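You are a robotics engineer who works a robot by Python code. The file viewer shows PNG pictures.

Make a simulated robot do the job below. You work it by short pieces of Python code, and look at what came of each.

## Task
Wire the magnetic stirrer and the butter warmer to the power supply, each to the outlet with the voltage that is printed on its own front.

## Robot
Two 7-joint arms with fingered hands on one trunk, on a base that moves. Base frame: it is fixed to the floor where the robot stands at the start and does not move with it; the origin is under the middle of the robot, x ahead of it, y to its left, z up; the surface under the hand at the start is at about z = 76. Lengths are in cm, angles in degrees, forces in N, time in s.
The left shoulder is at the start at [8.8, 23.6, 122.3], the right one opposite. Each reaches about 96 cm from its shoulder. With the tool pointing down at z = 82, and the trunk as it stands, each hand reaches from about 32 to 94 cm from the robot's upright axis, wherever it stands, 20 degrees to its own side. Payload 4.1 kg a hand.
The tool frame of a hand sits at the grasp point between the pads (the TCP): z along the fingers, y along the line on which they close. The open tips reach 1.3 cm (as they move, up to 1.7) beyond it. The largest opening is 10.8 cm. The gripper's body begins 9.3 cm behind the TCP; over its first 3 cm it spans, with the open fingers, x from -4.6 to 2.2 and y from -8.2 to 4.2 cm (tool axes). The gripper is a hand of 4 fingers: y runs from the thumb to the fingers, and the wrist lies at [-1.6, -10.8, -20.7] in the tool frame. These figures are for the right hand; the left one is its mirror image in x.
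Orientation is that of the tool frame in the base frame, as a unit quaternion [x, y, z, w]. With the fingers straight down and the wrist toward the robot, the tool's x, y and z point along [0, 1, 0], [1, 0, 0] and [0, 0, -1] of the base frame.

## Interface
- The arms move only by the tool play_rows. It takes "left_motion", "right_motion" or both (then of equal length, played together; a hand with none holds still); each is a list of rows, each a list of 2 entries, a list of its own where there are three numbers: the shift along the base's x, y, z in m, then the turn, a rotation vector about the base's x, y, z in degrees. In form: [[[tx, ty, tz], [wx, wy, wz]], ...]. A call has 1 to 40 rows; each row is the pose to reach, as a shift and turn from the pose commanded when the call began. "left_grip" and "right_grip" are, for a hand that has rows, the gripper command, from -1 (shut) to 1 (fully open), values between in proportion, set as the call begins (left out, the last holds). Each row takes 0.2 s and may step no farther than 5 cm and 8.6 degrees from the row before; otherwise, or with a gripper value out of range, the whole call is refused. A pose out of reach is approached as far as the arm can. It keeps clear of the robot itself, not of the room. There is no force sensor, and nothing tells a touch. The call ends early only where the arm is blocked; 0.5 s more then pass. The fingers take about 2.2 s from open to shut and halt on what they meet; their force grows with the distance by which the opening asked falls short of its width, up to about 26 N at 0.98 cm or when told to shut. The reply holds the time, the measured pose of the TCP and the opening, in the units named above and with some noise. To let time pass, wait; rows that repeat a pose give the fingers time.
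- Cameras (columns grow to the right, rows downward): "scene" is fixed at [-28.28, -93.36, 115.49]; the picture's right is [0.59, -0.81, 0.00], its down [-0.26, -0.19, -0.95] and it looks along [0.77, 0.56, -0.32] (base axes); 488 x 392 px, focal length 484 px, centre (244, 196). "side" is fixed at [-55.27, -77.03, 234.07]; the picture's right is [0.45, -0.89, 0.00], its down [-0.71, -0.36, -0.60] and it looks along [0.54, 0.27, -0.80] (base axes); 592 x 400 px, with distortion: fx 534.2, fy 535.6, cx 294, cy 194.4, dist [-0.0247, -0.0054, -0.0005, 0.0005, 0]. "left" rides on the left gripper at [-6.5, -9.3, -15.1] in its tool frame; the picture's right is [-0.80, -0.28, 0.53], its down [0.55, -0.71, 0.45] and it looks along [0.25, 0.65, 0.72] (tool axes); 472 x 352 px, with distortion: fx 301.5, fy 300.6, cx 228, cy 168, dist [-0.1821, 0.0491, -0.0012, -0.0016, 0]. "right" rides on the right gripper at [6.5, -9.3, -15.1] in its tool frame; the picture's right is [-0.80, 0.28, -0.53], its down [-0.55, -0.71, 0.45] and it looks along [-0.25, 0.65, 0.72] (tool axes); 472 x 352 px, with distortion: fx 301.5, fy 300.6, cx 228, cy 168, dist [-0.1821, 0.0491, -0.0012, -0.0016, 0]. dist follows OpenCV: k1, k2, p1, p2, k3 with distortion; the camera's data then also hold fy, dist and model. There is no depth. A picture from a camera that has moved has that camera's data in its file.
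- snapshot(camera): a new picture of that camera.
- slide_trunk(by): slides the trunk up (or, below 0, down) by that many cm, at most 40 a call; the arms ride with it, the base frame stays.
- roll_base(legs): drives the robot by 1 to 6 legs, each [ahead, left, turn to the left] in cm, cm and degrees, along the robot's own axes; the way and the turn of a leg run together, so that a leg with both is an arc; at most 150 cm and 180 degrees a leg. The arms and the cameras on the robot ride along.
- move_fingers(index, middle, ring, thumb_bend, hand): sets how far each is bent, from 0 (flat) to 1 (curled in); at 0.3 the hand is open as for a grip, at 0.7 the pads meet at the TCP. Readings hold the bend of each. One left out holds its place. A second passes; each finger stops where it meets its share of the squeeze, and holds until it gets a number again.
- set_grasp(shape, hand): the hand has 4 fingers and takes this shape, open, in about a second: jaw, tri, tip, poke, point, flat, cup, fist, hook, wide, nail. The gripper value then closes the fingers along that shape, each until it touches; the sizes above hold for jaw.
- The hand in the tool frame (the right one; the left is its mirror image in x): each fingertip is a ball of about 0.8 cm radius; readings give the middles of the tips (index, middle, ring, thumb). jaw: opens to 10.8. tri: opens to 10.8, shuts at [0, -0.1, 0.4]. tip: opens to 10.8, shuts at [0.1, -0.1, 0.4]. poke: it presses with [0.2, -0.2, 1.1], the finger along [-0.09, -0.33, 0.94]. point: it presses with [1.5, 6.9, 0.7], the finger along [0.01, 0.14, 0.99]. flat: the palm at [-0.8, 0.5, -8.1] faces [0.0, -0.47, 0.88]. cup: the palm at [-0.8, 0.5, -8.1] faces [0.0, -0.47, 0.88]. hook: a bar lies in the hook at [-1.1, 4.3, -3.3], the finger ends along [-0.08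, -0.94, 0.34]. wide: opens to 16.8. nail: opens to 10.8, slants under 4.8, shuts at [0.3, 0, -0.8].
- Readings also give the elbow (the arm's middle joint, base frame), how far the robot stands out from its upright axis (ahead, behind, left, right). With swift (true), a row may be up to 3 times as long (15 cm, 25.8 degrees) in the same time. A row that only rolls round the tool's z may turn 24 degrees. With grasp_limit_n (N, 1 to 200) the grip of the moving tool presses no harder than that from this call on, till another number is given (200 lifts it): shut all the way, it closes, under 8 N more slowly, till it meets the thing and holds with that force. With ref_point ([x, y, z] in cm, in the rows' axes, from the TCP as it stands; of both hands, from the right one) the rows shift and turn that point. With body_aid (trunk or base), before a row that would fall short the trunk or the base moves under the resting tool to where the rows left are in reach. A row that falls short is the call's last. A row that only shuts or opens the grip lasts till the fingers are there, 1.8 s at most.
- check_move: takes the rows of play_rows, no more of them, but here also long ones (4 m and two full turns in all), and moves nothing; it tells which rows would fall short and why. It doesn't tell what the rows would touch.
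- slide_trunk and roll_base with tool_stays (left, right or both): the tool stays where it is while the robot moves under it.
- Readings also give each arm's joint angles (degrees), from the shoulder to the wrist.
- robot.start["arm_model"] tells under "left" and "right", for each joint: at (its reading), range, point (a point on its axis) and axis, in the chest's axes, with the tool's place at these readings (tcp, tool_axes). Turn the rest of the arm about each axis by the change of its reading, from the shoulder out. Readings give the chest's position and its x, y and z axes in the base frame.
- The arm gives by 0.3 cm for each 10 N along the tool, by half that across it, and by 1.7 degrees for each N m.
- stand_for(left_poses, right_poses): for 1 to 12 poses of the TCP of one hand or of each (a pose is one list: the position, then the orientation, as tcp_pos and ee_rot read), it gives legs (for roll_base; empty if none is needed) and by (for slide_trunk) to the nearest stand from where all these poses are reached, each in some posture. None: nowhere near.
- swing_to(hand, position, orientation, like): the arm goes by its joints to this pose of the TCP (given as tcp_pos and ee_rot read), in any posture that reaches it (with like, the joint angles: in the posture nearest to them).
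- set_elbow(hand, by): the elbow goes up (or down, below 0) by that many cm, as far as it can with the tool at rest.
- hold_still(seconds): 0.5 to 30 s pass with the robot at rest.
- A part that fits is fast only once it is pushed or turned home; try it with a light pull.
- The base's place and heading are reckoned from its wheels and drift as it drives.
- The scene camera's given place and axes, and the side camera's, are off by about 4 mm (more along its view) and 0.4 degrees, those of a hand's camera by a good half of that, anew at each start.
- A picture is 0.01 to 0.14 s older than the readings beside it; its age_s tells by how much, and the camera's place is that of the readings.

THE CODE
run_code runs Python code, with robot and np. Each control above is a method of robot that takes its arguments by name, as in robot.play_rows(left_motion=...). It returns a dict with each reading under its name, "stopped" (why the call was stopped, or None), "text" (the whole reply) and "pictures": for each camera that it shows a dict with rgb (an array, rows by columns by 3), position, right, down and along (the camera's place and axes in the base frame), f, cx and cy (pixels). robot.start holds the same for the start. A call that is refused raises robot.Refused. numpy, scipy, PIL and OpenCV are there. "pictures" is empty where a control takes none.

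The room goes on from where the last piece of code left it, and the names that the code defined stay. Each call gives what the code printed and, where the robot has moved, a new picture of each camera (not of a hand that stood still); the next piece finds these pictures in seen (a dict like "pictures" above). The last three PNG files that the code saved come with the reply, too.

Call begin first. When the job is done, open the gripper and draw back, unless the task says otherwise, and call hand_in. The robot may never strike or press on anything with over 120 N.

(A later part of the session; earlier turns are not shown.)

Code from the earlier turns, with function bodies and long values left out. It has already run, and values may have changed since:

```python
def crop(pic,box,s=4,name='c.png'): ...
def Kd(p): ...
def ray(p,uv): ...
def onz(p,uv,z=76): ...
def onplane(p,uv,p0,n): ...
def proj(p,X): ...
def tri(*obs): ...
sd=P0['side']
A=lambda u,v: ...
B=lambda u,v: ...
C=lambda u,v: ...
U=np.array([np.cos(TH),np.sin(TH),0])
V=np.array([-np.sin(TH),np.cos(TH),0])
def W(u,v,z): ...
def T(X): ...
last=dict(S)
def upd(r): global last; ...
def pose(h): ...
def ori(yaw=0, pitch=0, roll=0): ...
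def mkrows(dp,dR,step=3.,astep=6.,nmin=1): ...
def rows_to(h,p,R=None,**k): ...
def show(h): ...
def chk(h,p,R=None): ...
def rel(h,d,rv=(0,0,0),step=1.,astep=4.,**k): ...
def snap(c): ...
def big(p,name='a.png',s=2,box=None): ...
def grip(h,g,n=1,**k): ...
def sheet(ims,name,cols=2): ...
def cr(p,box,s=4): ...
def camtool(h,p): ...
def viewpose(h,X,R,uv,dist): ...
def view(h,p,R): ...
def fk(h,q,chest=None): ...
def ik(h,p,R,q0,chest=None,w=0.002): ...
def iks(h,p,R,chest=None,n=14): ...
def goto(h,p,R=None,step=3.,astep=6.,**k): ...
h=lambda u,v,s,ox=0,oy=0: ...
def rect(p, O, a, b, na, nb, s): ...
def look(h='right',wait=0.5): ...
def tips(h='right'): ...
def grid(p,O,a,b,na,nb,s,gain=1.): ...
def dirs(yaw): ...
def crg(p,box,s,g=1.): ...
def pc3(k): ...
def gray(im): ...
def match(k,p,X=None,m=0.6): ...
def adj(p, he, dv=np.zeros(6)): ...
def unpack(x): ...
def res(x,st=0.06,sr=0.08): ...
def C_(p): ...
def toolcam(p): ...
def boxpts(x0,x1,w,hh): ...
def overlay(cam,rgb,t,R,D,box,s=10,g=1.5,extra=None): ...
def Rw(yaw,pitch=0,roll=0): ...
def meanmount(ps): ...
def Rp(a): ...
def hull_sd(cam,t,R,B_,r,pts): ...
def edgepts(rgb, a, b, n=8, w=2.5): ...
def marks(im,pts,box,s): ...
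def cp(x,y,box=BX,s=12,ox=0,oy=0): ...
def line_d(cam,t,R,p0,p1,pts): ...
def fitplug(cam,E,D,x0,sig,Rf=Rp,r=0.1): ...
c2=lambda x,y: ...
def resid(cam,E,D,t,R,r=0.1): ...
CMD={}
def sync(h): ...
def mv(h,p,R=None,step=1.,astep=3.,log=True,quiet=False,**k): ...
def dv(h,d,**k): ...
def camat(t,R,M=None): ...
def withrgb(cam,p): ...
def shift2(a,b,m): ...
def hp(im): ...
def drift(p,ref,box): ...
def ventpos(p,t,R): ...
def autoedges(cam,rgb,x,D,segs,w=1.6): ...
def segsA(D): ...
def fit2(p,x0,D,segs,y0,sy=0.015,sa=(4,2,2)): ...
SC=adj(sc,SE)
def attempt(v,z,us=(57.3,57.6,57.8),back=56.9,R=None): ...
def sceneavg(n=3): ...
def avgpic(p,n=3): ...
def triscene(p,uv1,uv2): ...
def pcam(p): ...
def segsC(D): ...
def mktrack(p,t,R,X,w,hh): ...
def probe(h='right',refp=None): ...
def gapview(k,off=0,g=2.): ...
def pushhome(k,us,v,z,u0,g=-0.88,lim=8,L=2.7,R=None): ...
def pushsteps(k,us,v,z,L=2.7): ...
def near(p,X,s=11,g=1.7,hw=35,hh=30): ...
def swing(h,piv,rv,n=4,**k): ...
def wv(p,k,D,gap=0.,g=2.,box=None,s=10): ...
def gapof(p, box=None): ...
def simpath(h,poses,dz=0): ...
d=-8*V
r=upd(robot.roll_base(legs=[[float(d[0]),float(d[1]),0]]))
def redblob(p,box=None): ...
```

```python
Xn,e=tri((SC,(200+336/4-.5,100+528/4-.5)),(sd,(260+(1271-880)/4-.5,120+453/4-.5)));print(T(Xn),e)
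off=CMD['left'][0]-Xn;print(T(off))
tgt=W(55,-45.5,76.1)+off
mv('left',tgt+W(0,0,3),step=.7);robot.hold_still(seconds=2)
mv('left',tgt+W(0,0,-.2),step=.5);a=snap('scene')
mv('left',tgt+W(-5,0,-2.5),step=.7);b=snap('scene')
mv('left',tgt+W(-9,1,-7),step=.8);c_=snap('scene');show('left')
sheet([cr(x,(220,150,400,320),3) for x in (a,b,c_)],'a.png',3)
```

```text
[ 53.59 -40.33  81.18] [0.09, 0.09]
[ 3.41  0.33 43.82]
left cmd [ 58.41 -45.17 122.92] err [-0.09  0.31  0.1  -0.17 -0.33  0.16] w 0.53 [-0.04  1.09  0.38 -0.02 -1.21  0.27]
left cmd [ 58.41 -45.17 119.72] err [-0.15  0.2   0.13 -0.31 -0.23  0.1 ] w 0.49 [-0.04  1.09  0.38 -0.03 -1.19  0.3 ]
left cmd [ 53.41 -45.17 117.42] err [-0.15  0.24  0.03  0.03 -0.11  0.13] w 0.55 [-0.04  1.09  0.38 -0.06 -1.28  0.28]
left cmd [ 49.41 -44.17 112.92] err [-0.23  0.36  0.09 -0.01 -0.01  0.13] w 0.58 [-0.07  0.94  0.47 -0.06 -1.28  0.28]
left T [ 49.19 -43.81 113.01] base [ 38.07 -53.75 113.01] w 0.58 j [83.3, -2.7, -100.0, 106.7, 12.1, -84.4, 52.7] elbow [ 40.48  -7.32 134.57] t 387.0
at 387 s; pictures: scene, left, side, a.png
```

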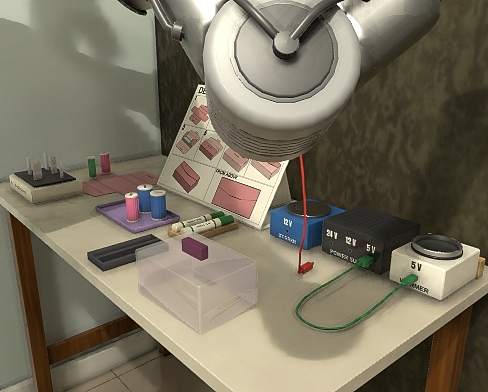

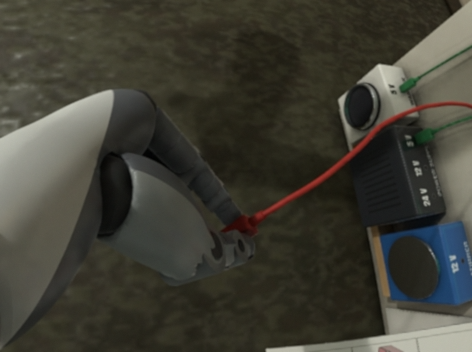

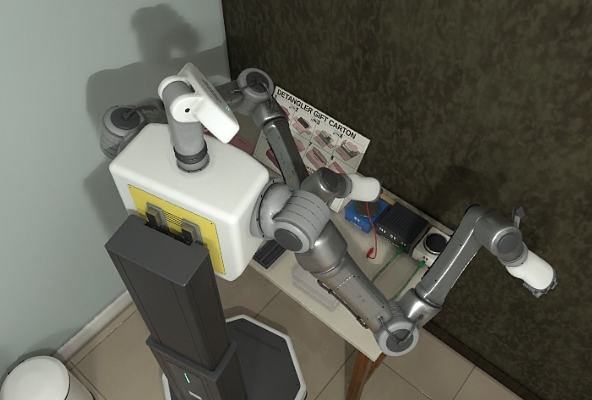

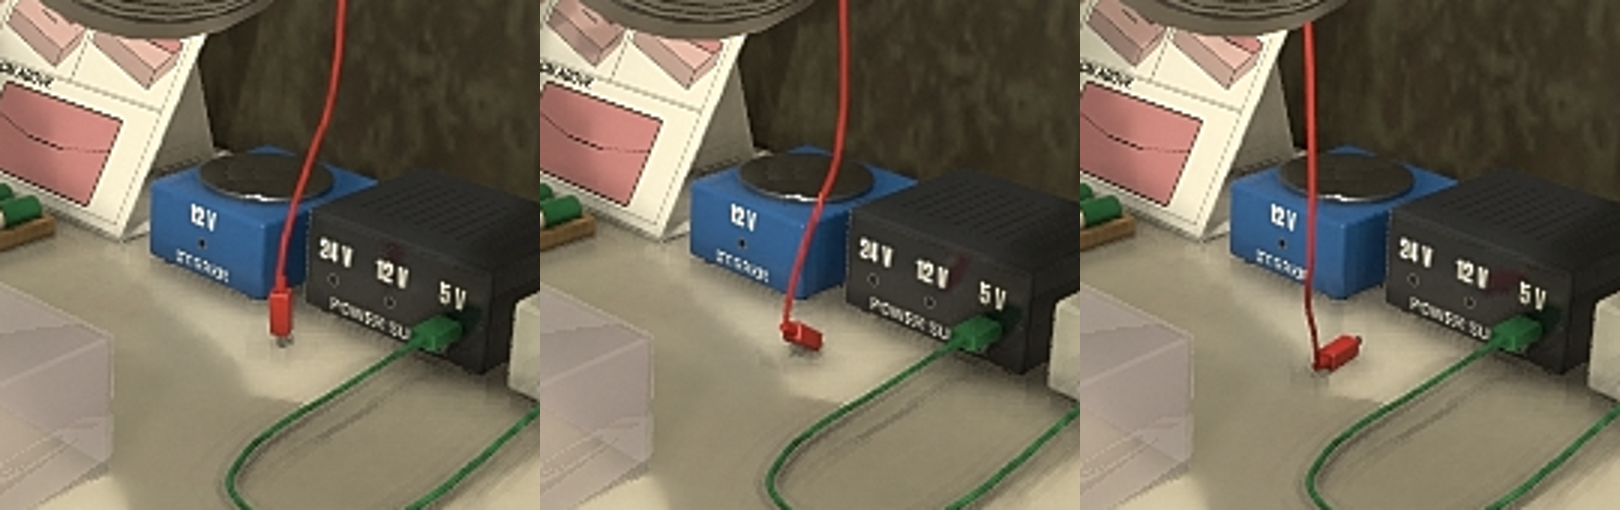

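```python
mv('left',W(46,-41,106),ori(-60,35),step=.8,astep=2);a=snap('side');a2=snap('scene')
upd(robot.slide_trunk(by=-9));sync('left');sync('right');show('left');b=snap('side');b2=snap('scene')
mv('left',W(46,-35,89),ori(-60,20),step=.8,astep=2);c_=snap('side');show('left');ll=look('left')
sheet([cr(x,(300,170,440,310),4) for x in (a,b,c_)]+[cr(x,(230,180,370,320),4) for x in (a2,b2,snap('scene'))],'a.png',3)
```

```text
left cmd [ 46. -41. 106.] err [-0.13  0.26  0.07 -0.18  0.12  0.2 ] w 0.43 [-0.08  1.1   0.52  0.07 -1.12  0.4 ]
left T [ 45.76 -40.82  96.97] base [ 35.4  -50.07  96.97] w 0.65 j [75.9, -0.1, -102.8, 108.9, 13.9, -82.3, 56.7] elbow [ 39.57  -4.07 121.5 ] t 392.5
left cmd [ 46. -35.  89.] err [ 0.11  0.13 -0.07  0.05 -0.25 -0.19] w 0.51 [-0.12  1.05  0.49 -0.03 -1.16  0.3 ]
left T [ 46.11 -34.87  88.93] base [ 37.08 -44.35  88.93] w 0.51 j [66.9, 11.6, -104.9, 107.9, 11.2, -63.0, 57.5] elbow [ 37.19   4.6  117.36] t 395.8
at 396 s; pictures: scene, right, left, side, a.png
```

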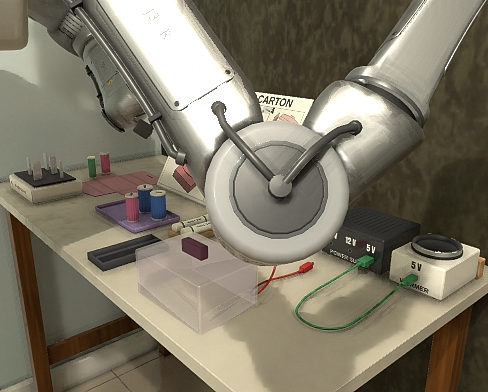

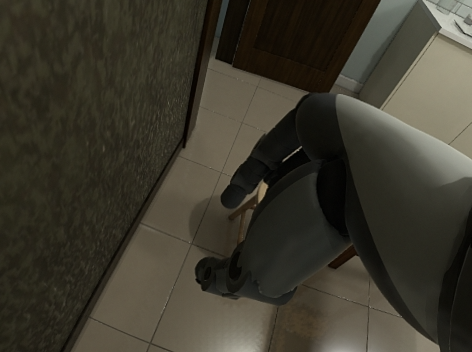

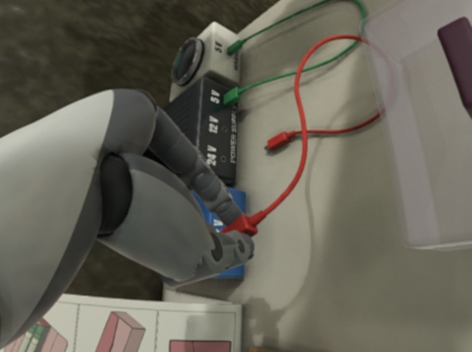

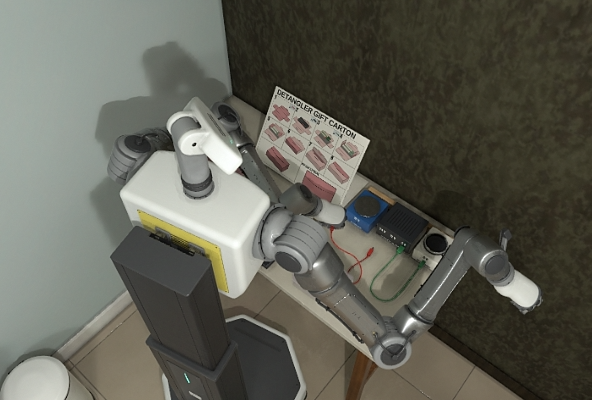

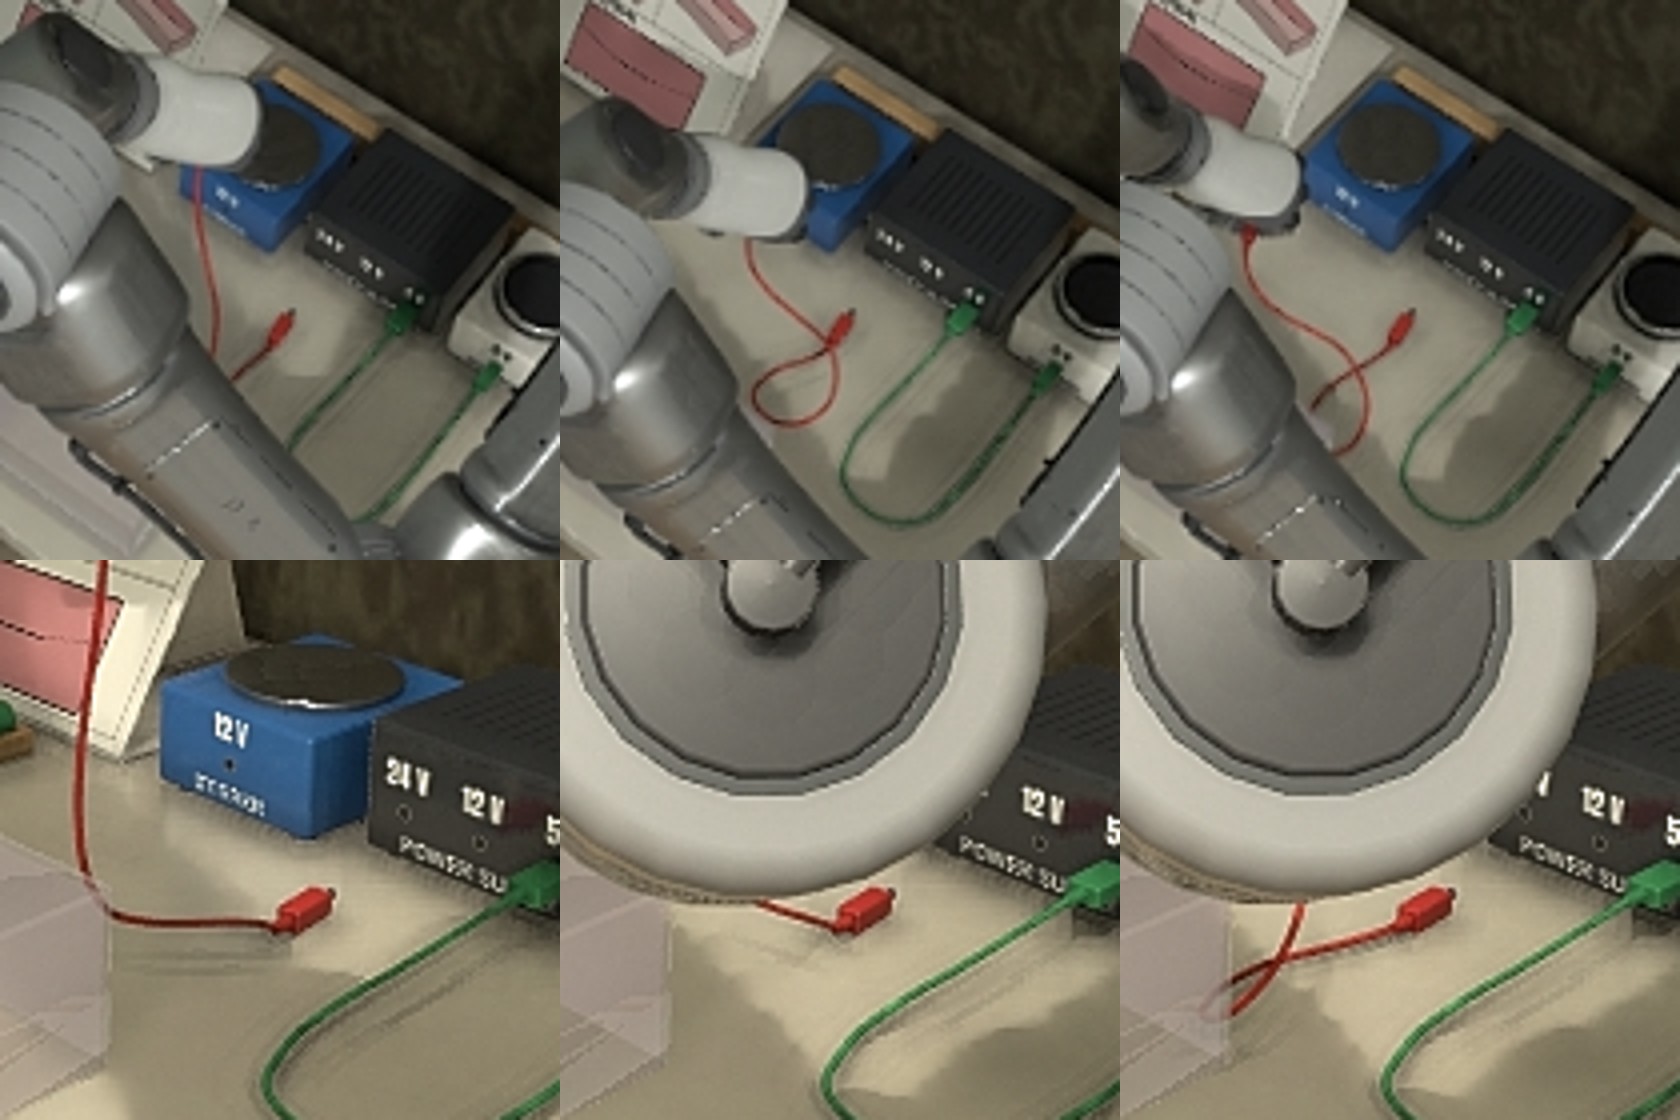

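```python
mv('left',W(44,-34,105),ori(-60,25),step=.8,astep=2);a=snap('side');a2=snap('left')
mv('left',W(43,-25,98),ori(-60,20),step=.8,astep=2);b=snap('side');b2=snap('left')
mv('left',W(45,-24,88),ori(-60,20),step=.8,astep=2);c_=snap('side');c2_=snap('left');show('left')
sheet([cr(x,(290,170,430,310),4) for x in (a,b,c_)]+[cr(x,(192,0,472,280),2) for x in (a2,b2,c2_)],'a.png',3)
```

```text
left cmd [ 44. -34. 105.] err [ 0.05  0.31  0.08  0.06  0.16 -0.01] w 0.49 [-0.13  1.    0.52 -0.01 -1.3   0.4 ]
left cmd [ 43. -25.  98.] err [-0.03  0.03  0.07 -0.13  0.16 -0.07] w 0.49 [-0.13  1.    0.52 -0.01 -1.3   0.4 ]
left cmd [ 45. -24.  88.] err [ 0.14  0.01  0.11 -0.2   0.01 -0.09] w 0.46 [-0.12  0.99  0.48 -0.01 -1.3   0.4 ]
left T [ 45.14 -23.99  88.11] base [ 38.59 -33.53  88.11] w 0.46 j [61.8, 27.6, -106.0, 117.3, 3.9, -58.5, 54.4] elbow [ 33.74  15.55 117.28] t 408.6
at 409 s; pictures: scene, left, side, a.png
```

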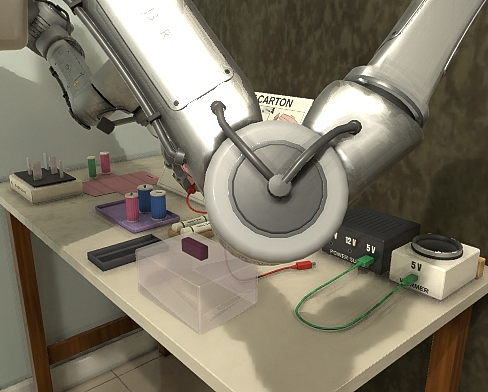

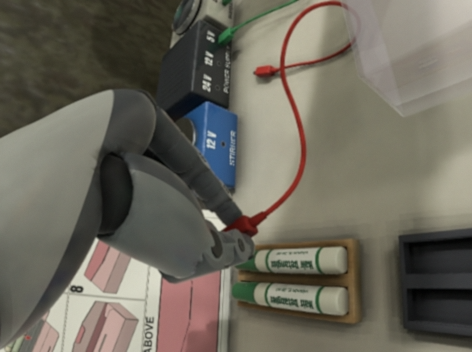

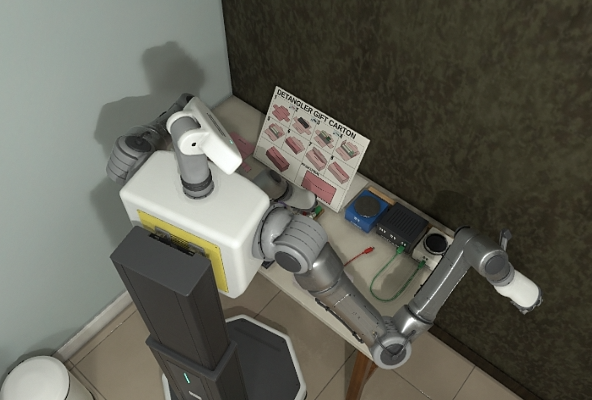

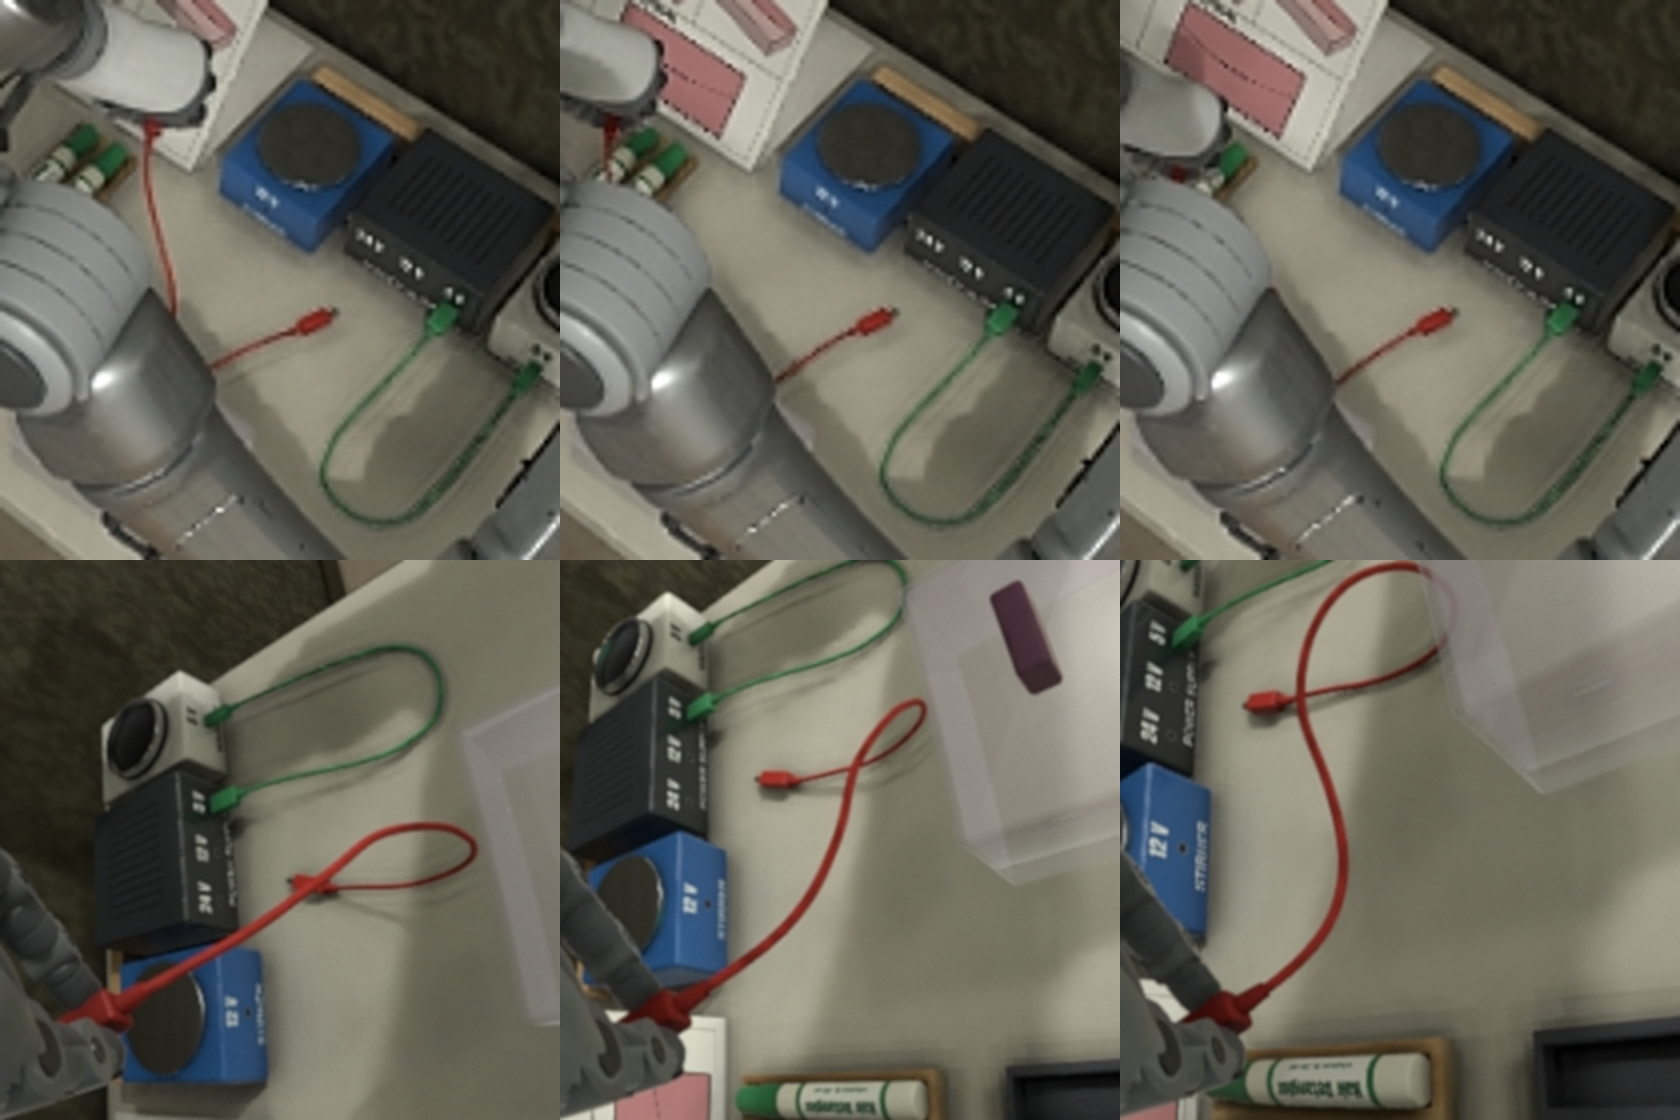

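```python
Rg=ori(-72,18);pt=W(50,-33,77.35)
for n,x in dict(ringPIP=[4.6,4,-2.5],idxPIP=[-1,6.5,-4.5],wrist=[1.6,-10.8,-20.7],cam=[-6.5,-9.3,-15.1],thumb=[0,-5.5,-5],heel=[4.6,-8.2,-9.3]).items(): print(n,T(pt+Rg.apply(x)))
mv('left',W(48.5,-30,82),Rg,step=.8,astep=2);a2=snap('left')
mv('left',pt+W(0,0,1),step=.8);mv('left',pt,step=.4,log=False);b2=snap('left')
grip('left',-0.45,n=4);robot.hold_still(seconds=1);c2_=snap('left')
mv('left',pt+W(0,0,5),step=1);mv('left',pt+W(-1,4,16),step=2);show('left');ll=look('left')
sheet([cr(x,(192,0,472,280),2) for x in (a2,b2,c2_)],'a.png',3)
```

```text
ringPIP [ 54.66 -35.69  81.15]
idxPIP [ 49.78 -39.91  81.32]
wrist [ 42.03 -24.24  97.53]
cam [ 36.81 -27.51  89.7 ]
thumb [ 46.83 -28.25  82.11]
heel [ 48.89 -24.74  87.62]
left cmd [ 48.5 -30.   82. ] err [ 0.11  0.05  0.02 -0.29  0.19  0.07] w 0.61 [-0.06  1.02  0.56  0.01 -1.3   0.33]
left cmd [ 50.   -33.    78.35] err [ 0.1   0.1   0.09 -0.29  0.19  0.07] w 0.51 [-0.06  1.02  0.56 -0.02 -1.22  0.33]
left cmd [ 50.   -33.    77.35] err [ 0.13  0.08  0.12 -0.25  0.08  0.07] w 0.51 [-0.06  1.02  0.56  0.   -1.33  0.39]
left w 2.78 [[-0.01, 2.23, 0.51], [0.94, -0.44, -5.1], [2.62, -0.75, -6.05], [0.11, -2.28, 0.37]] [0.58, 0.93, 0.95, 0.6]
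left cmd [ 50.   -33.    82.35] err [ 0.14 -0.09  0.04 -0.25  0.08  0.07] w 2.76 [-0.01  2.23  0.51  0.11 -2.28  0.37]
left cmd [ 49.   -29.    93.35] err [ 0.11  0.06  0.05 -0.26 -0.03  0.3 ] w 2.76 [-0.01  2.23  0.51  0.11 -2.28  0.37]
left T [ 49.11 -28.94  93.4 ] base [ 41.34 -39.25  93.4 ] w 2.76 j [75.5, 24.9, -105.9, 113.9, 17.5, -44.4, 49.1] elbow [ 38.2   11.79 125.14] t 420.9
at 421 s; pictures: scene, left, side, a.png
```

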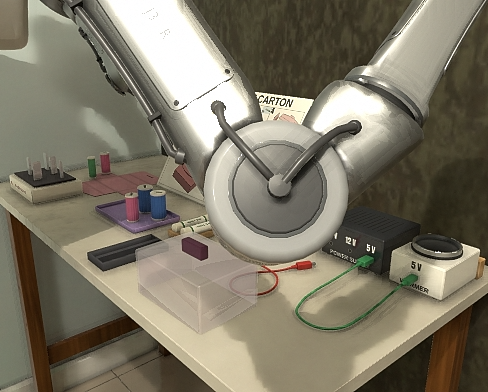

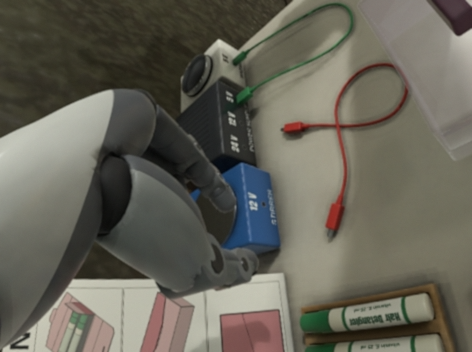

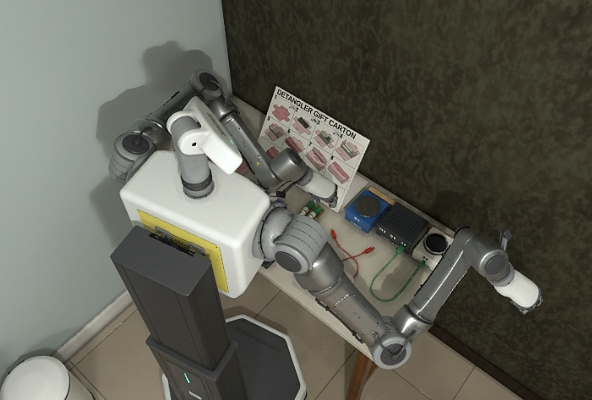

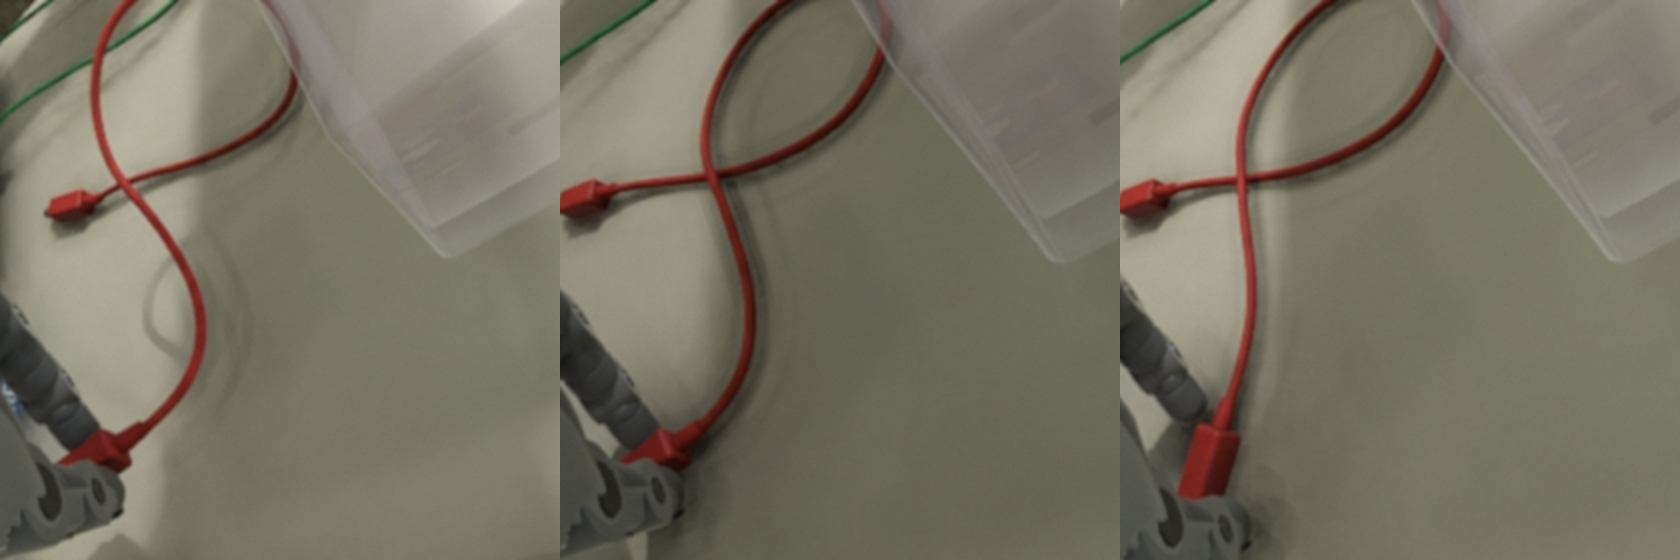

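```python
sheet([grid(ll,W(49,-41,76.6),-V,-U,15,13,35,1.4)],'a.png',1)
mv('left',W(48,-15,108),ori(-30,10,-10),step=3,astep=5)
mv('left',W(50,-2,112),ori(0,0,-20),step=3,astep=5);show('left')
r=upd(robot.set_elbow(hand='left',by=-20));show('left');sync('left')
ch0=np.array(last['chest position']);print(T(ch0))
poses=[(W(49.5,-31.5,77.2),ori(-20,20)),(W(52,-42,80),ori(-60,20)),(W(58.5,-50.3,79),ori(-90,20)),(W(52.5,-46,77.2),ori(-115,20)),(W(56.5,-36.7,79),ori(-90,20))]
for vb in (-8,0):
  for zc in (136,):
    ch=(W(0.4,vb,zc),np.eye(3));q=np.array([-5,15,30,90,-20,-60,85.]);print(vb,zc)
    for p,R in poses:
        q,e,m=ik('right',p,R,q,ch,w=0.05);print('  ',T(p),q.round(0),round(e,2),round(m),T(fk('right',q,ch)[2][[3,5]]).round(0).ravel())
```

```text
left cmd [ 48. -15. 108.] err [ 0.25 -0.01  0.02  0.07 -0.33  0.18] w 2.76 [-0.01  2.23  0.51  0.11 -2.28  0.37]
left cmd [ 50.  -2. 112.] err [ 0.31 -0.05 -0.03  0.13  0.18 -0.  ] w 2.76 [-0.01  2.23  0.51  0.11 -2.28  0.37]
left T [ 50.31  -2.05 111.97] base [ 48.56 -13.32 111.97] w 2.76 j [73.0, 64.8, -95.2, 144.0, 7.2, -75.9, 102.5] elbow [ 23.33  31.42 134.09] t 425.7
left T [ 50.21  -2.02 112.17] base [ 48.47 -13.26 112.17] w 2.76 j [38.7, 48.4, -53.4, 143.6, 9.3, -88.7, 68.4] elbow [ 19.47  28.28 114.28] t 427.2
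[  0.26 -26.33 132.88]
-8 136
   [ 49.5 -31.5  77.2] [-20.  20. -14. 107.  -5. -45.  62.] 0.0 37 [  4. -44. 101.  36. -36.  96.]
   [ 52. -42.  80.] [-16.   7.   1. 105. -24. -62.  84.] 0.0 30 [  6. -36.  99.  39. -37.  99.]
   [ 58.5 -50.3  79. ] [  0.   8.  12.  86. -32. -73. 105.] 0.0 31 [ 17. -35.  98.  50. -39.  98.]
   [ 52.5 -46.   77.2] [  2.  -2.  14.  83. -44. -86. 125.] 0.0 21 [ 16. -28.  98.  49. -33.  96.]
   [ 56.5 -36.7  79. ] [ -1.  -2.   2.  89. -43. -80. 112.] 0.0 21 [ 15. -28.  98.  48. -26.  98.]
0 136
   [ 49.5 -31.5  77.2] [-23.  30. -11. 105.   4. -39.  62.] 0.0 39 [  4. -42. 104.  36. -36.  96.]
   [ 52. -42.  80.] [-18.  16.   5. 103. -14. -58.  83.] 0.0 39 [  6. -34. 100.  39. -37.  99.]
   [ 58.5 -50.3  79. ] [ -1.  16.  14.  82. -23. -69. 103.] 0.0 39 [ 17. -32.  99.  50. -39.  98.]
   [ 52.5 -46.   77.2] [  1.   5.  16.  82. -37. -84. 122.] 0.0 28 [ 17. -25.  98.  49. -33.  96.]
   [ 56.5 -36.7  79. ] [ -3.   5.   5.  90. -35. -78. 110.] 0.0 28 [ 14. -25.  98.  48. -26.  98.]
at 427 s; pictures: scene, left, side, a.png
```

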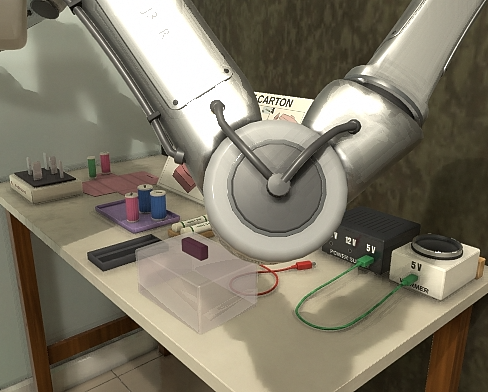

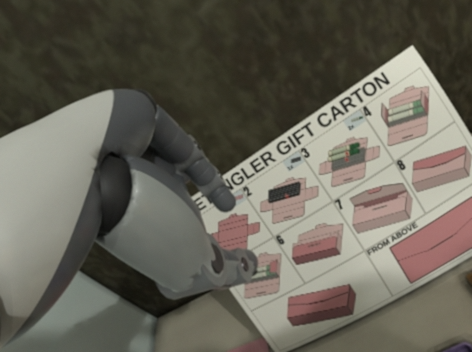

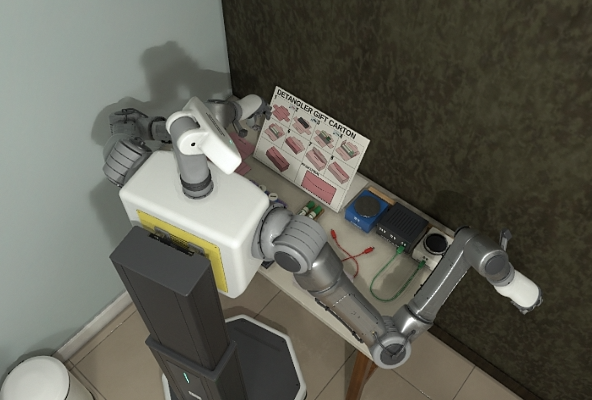

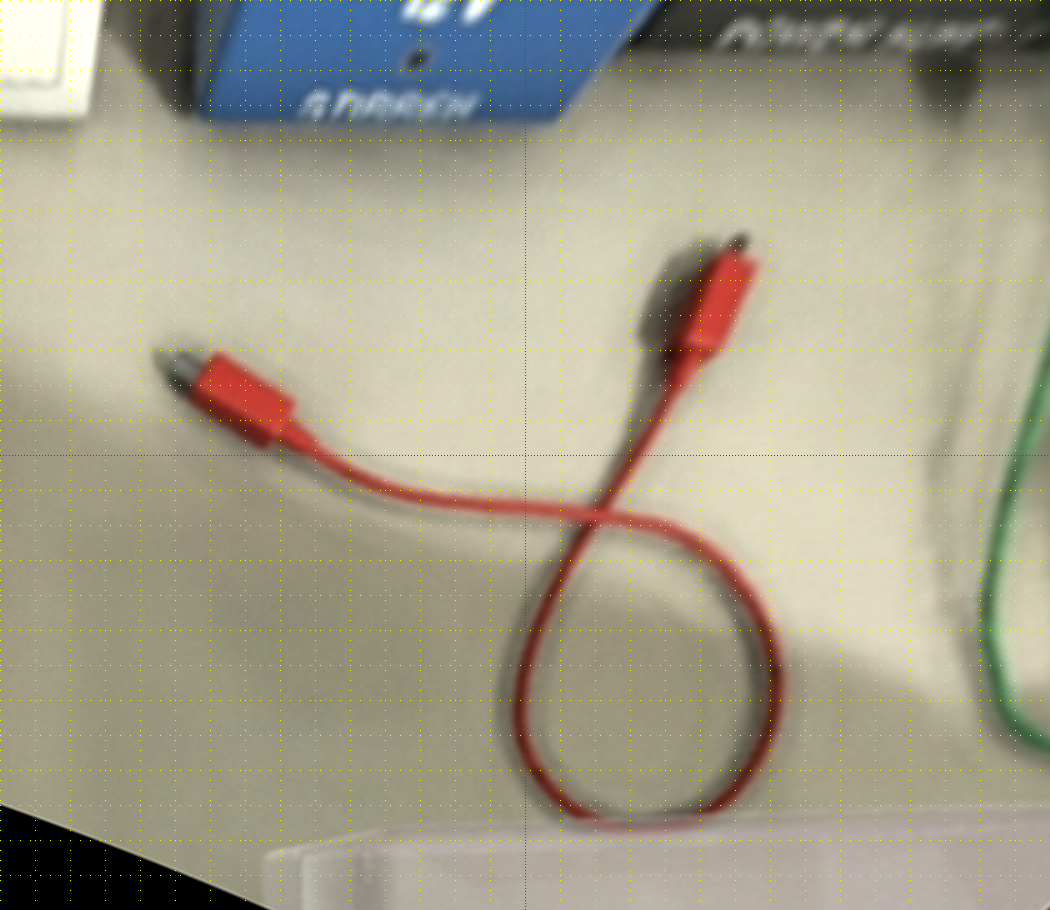

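```python
mv('left',W(57,-8,112),ori(0,0,-25),step=2.5);show('left')
r=upd(robot.set_elbow(hand='left',by=-14));show('left');sync('left');print(r['stands out'])
```

```text
left cmd [ 57.  -8. 112.] err [ 0.04 -0.03 -0.1  -0.03 -0.07  0.02] w 2.76 [-0.01  2.23  0.51  0.11 -2.28  0.37]
left T [ 57.04  -8.03 111.9 ] base [ 53.77 -20.65 111.9 ] w 2.76 j [44.6, 37.0, -58.5, 131.2, 1.5, -87.0, 69.0] elbow [ 25.29  21.68 112.45] t 428.6
left T [ 56.92  -7.97 112.08] base [ 53.67 -20.57 112.08] w 2.76 j [24.9, 3.5, -30.7, 127.7, -10.6, -89.4, 24.9] elbow [20.02  2.21 99.38] t 430.1
[63.1, 28.9, 31.1, 80.5]
at 430 s; pictures: scene, left, side
```

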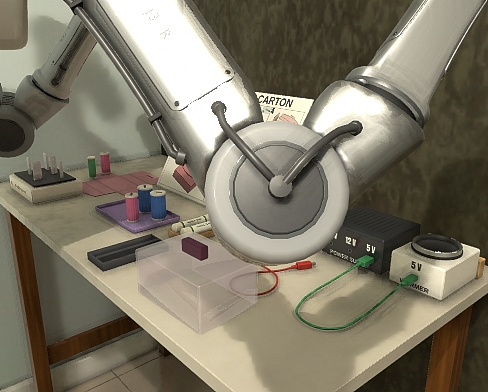

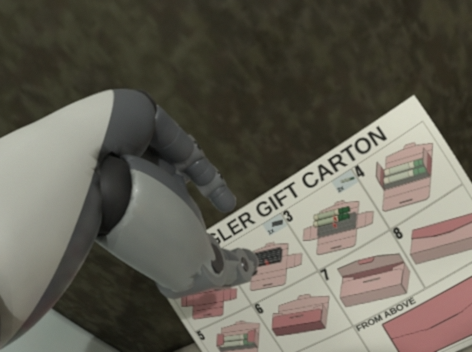

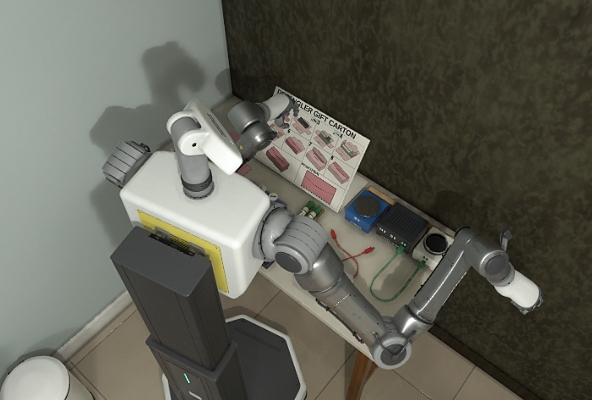

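```python
upd(robot.slide_trunk(by=4));d=21*V
r=upd(robot.roll_base(legs=[[float(d[0]),float(d[1]),0]]));print(r['robot x, y, heading'],r['chest position']);sync('left');sync('right');show('left');show('right')
mv('right',W(50,-58,95),ori(-70,25),step=3,astep=5);show('right')
v2s=[]
for p,R in [(W(52,-56,86),ori(-60,30,-5)),(W(52,-50,86),ori(-20,15,-18)),(W(52,-44,86),ori(-20,15,-18)),(W(51,-42,85),ori(-60,30,-5)),(W(52,-38,84),ori(-90,30))]:
    mv('right',p,R,step=2,astep=5);v2s.append(avgpic(look(),2));show('right')
sheet([cr(v,(0,0,300,352),2) for v in v2s],'a.png',3)
```

```text
[-1.33, -5.16, 0.7] [-1.01, -5.19, 136.88]
left T [ 56.72  13.48 116.03] base [ 58.3    0.37 116.03] w 2.76 j [25.0, 3.4, -30.8, 127.7, -10.9, -89.6, 24.8] elbow [ 19.82  22.96 103.04] t 433.5
right T [ 48.28 -71.05 113.92] base [ 31.06 -80.09 113.92] w 3.96 j [-2.9, 37.7, 44.9, 118.5, 4.8, -108.9, 70.8] elbow [ 18.4  -51.28 107.79] t 433.5
right cmd [ 50. -58.  95.] err [-0.    0.13 -0.08  0.26 -0.05 -0.13] w 3.96 [-0.04  2.68  0.4  -0.26 -2.7   0.32]
right T [ 50.   -57.87  94.92] base [ 35.7  -67.63  94.92] w 3.96 j [-13.8, 13.6, 30.7, 119.8, -0.4, -75.4, 66.5] elbow [  7.73 -39.06 100.41] t 435.4
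right cmd [ 52. -56.  86.] err [ 0.08  0.03 -0.11  0.26 -0.04 -0.23] w 3.96 [-0.04  2.68  0.4  -0.26 -2.7   0.32]
right T [ 52.1  -55.94  85.88] base [ 38.18 -66.23  85.88] w 3.96 j [-19.0, 12.9, 22.2, 105.6, -3.4, -47.4, 71.3] elbow [  4.28 -38.69 100.86] t 437.8
right cmd [ 52. -50.  86.] err [-0.07 -0.06  0.07  0.15  0.43 -0.38] w 3.96 [-0.04  2.68  0.4  -0.26 -2.7   0.32]
right T [ 51.93 -50.07  86.07] base [ 39.34 -60.47  86.07] w 3.96 j [-27.6, 26.3, 7.0, 107.6, 0.3, -30.7, 52.8] elbow [  0.82 -46.45 105.58] t 440.5
right cmd [ 52. -44.  86.] err [ 0.02 -0.01  0.09  0.15  0.43 -0.38] w 3.96 [-0.04  2.68  0.4  -0.26 -2.7   0.32]
right T [ 52.03 -44.04  86.08] base [ 40.79 -54.62  86.08] w 3.96 j [-26.1, 19.9, 3.7, 111.5, -7.5, -35.5, 53.7] elbow [  0.48 -42.58 103.42] t 442.2
right cmd [ 51. -42.  85.] err [ 0.04  0.06  0.04 -0.06  0.11 -0.19] w 3.96 [-0.04  2.68  0.4  -0.26 -2.7   0.32]
right T [ 51.07 -41.95  85.05] base [ 40.33 -52.36  85.05] w 3.96 j [-23.0, 10.9, 1.2, 110.9, -26.2, -53.5, 94.7] elbow [  1.23 -36.5  101.04] t 444.8
right cmd [ 52. -38.  84.] err [ 0.01  0.11 -0.04  0.35  0.07  0.14] w 3.96 [-0.04  2.68  0.4  -0.26 -2.7   0.32]
right T [ 52.01 -37.89  83.95] base [ 42.15 -48.62  83.95] w 3.96 j [-13.6, 11.7, -10.7, 105.5, -36.2, -82.1, 126.0] elbow [  7.59 -35.33  99.61] t 446.9
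at 447 s; pictures: scene, right, left, side, a.png
```

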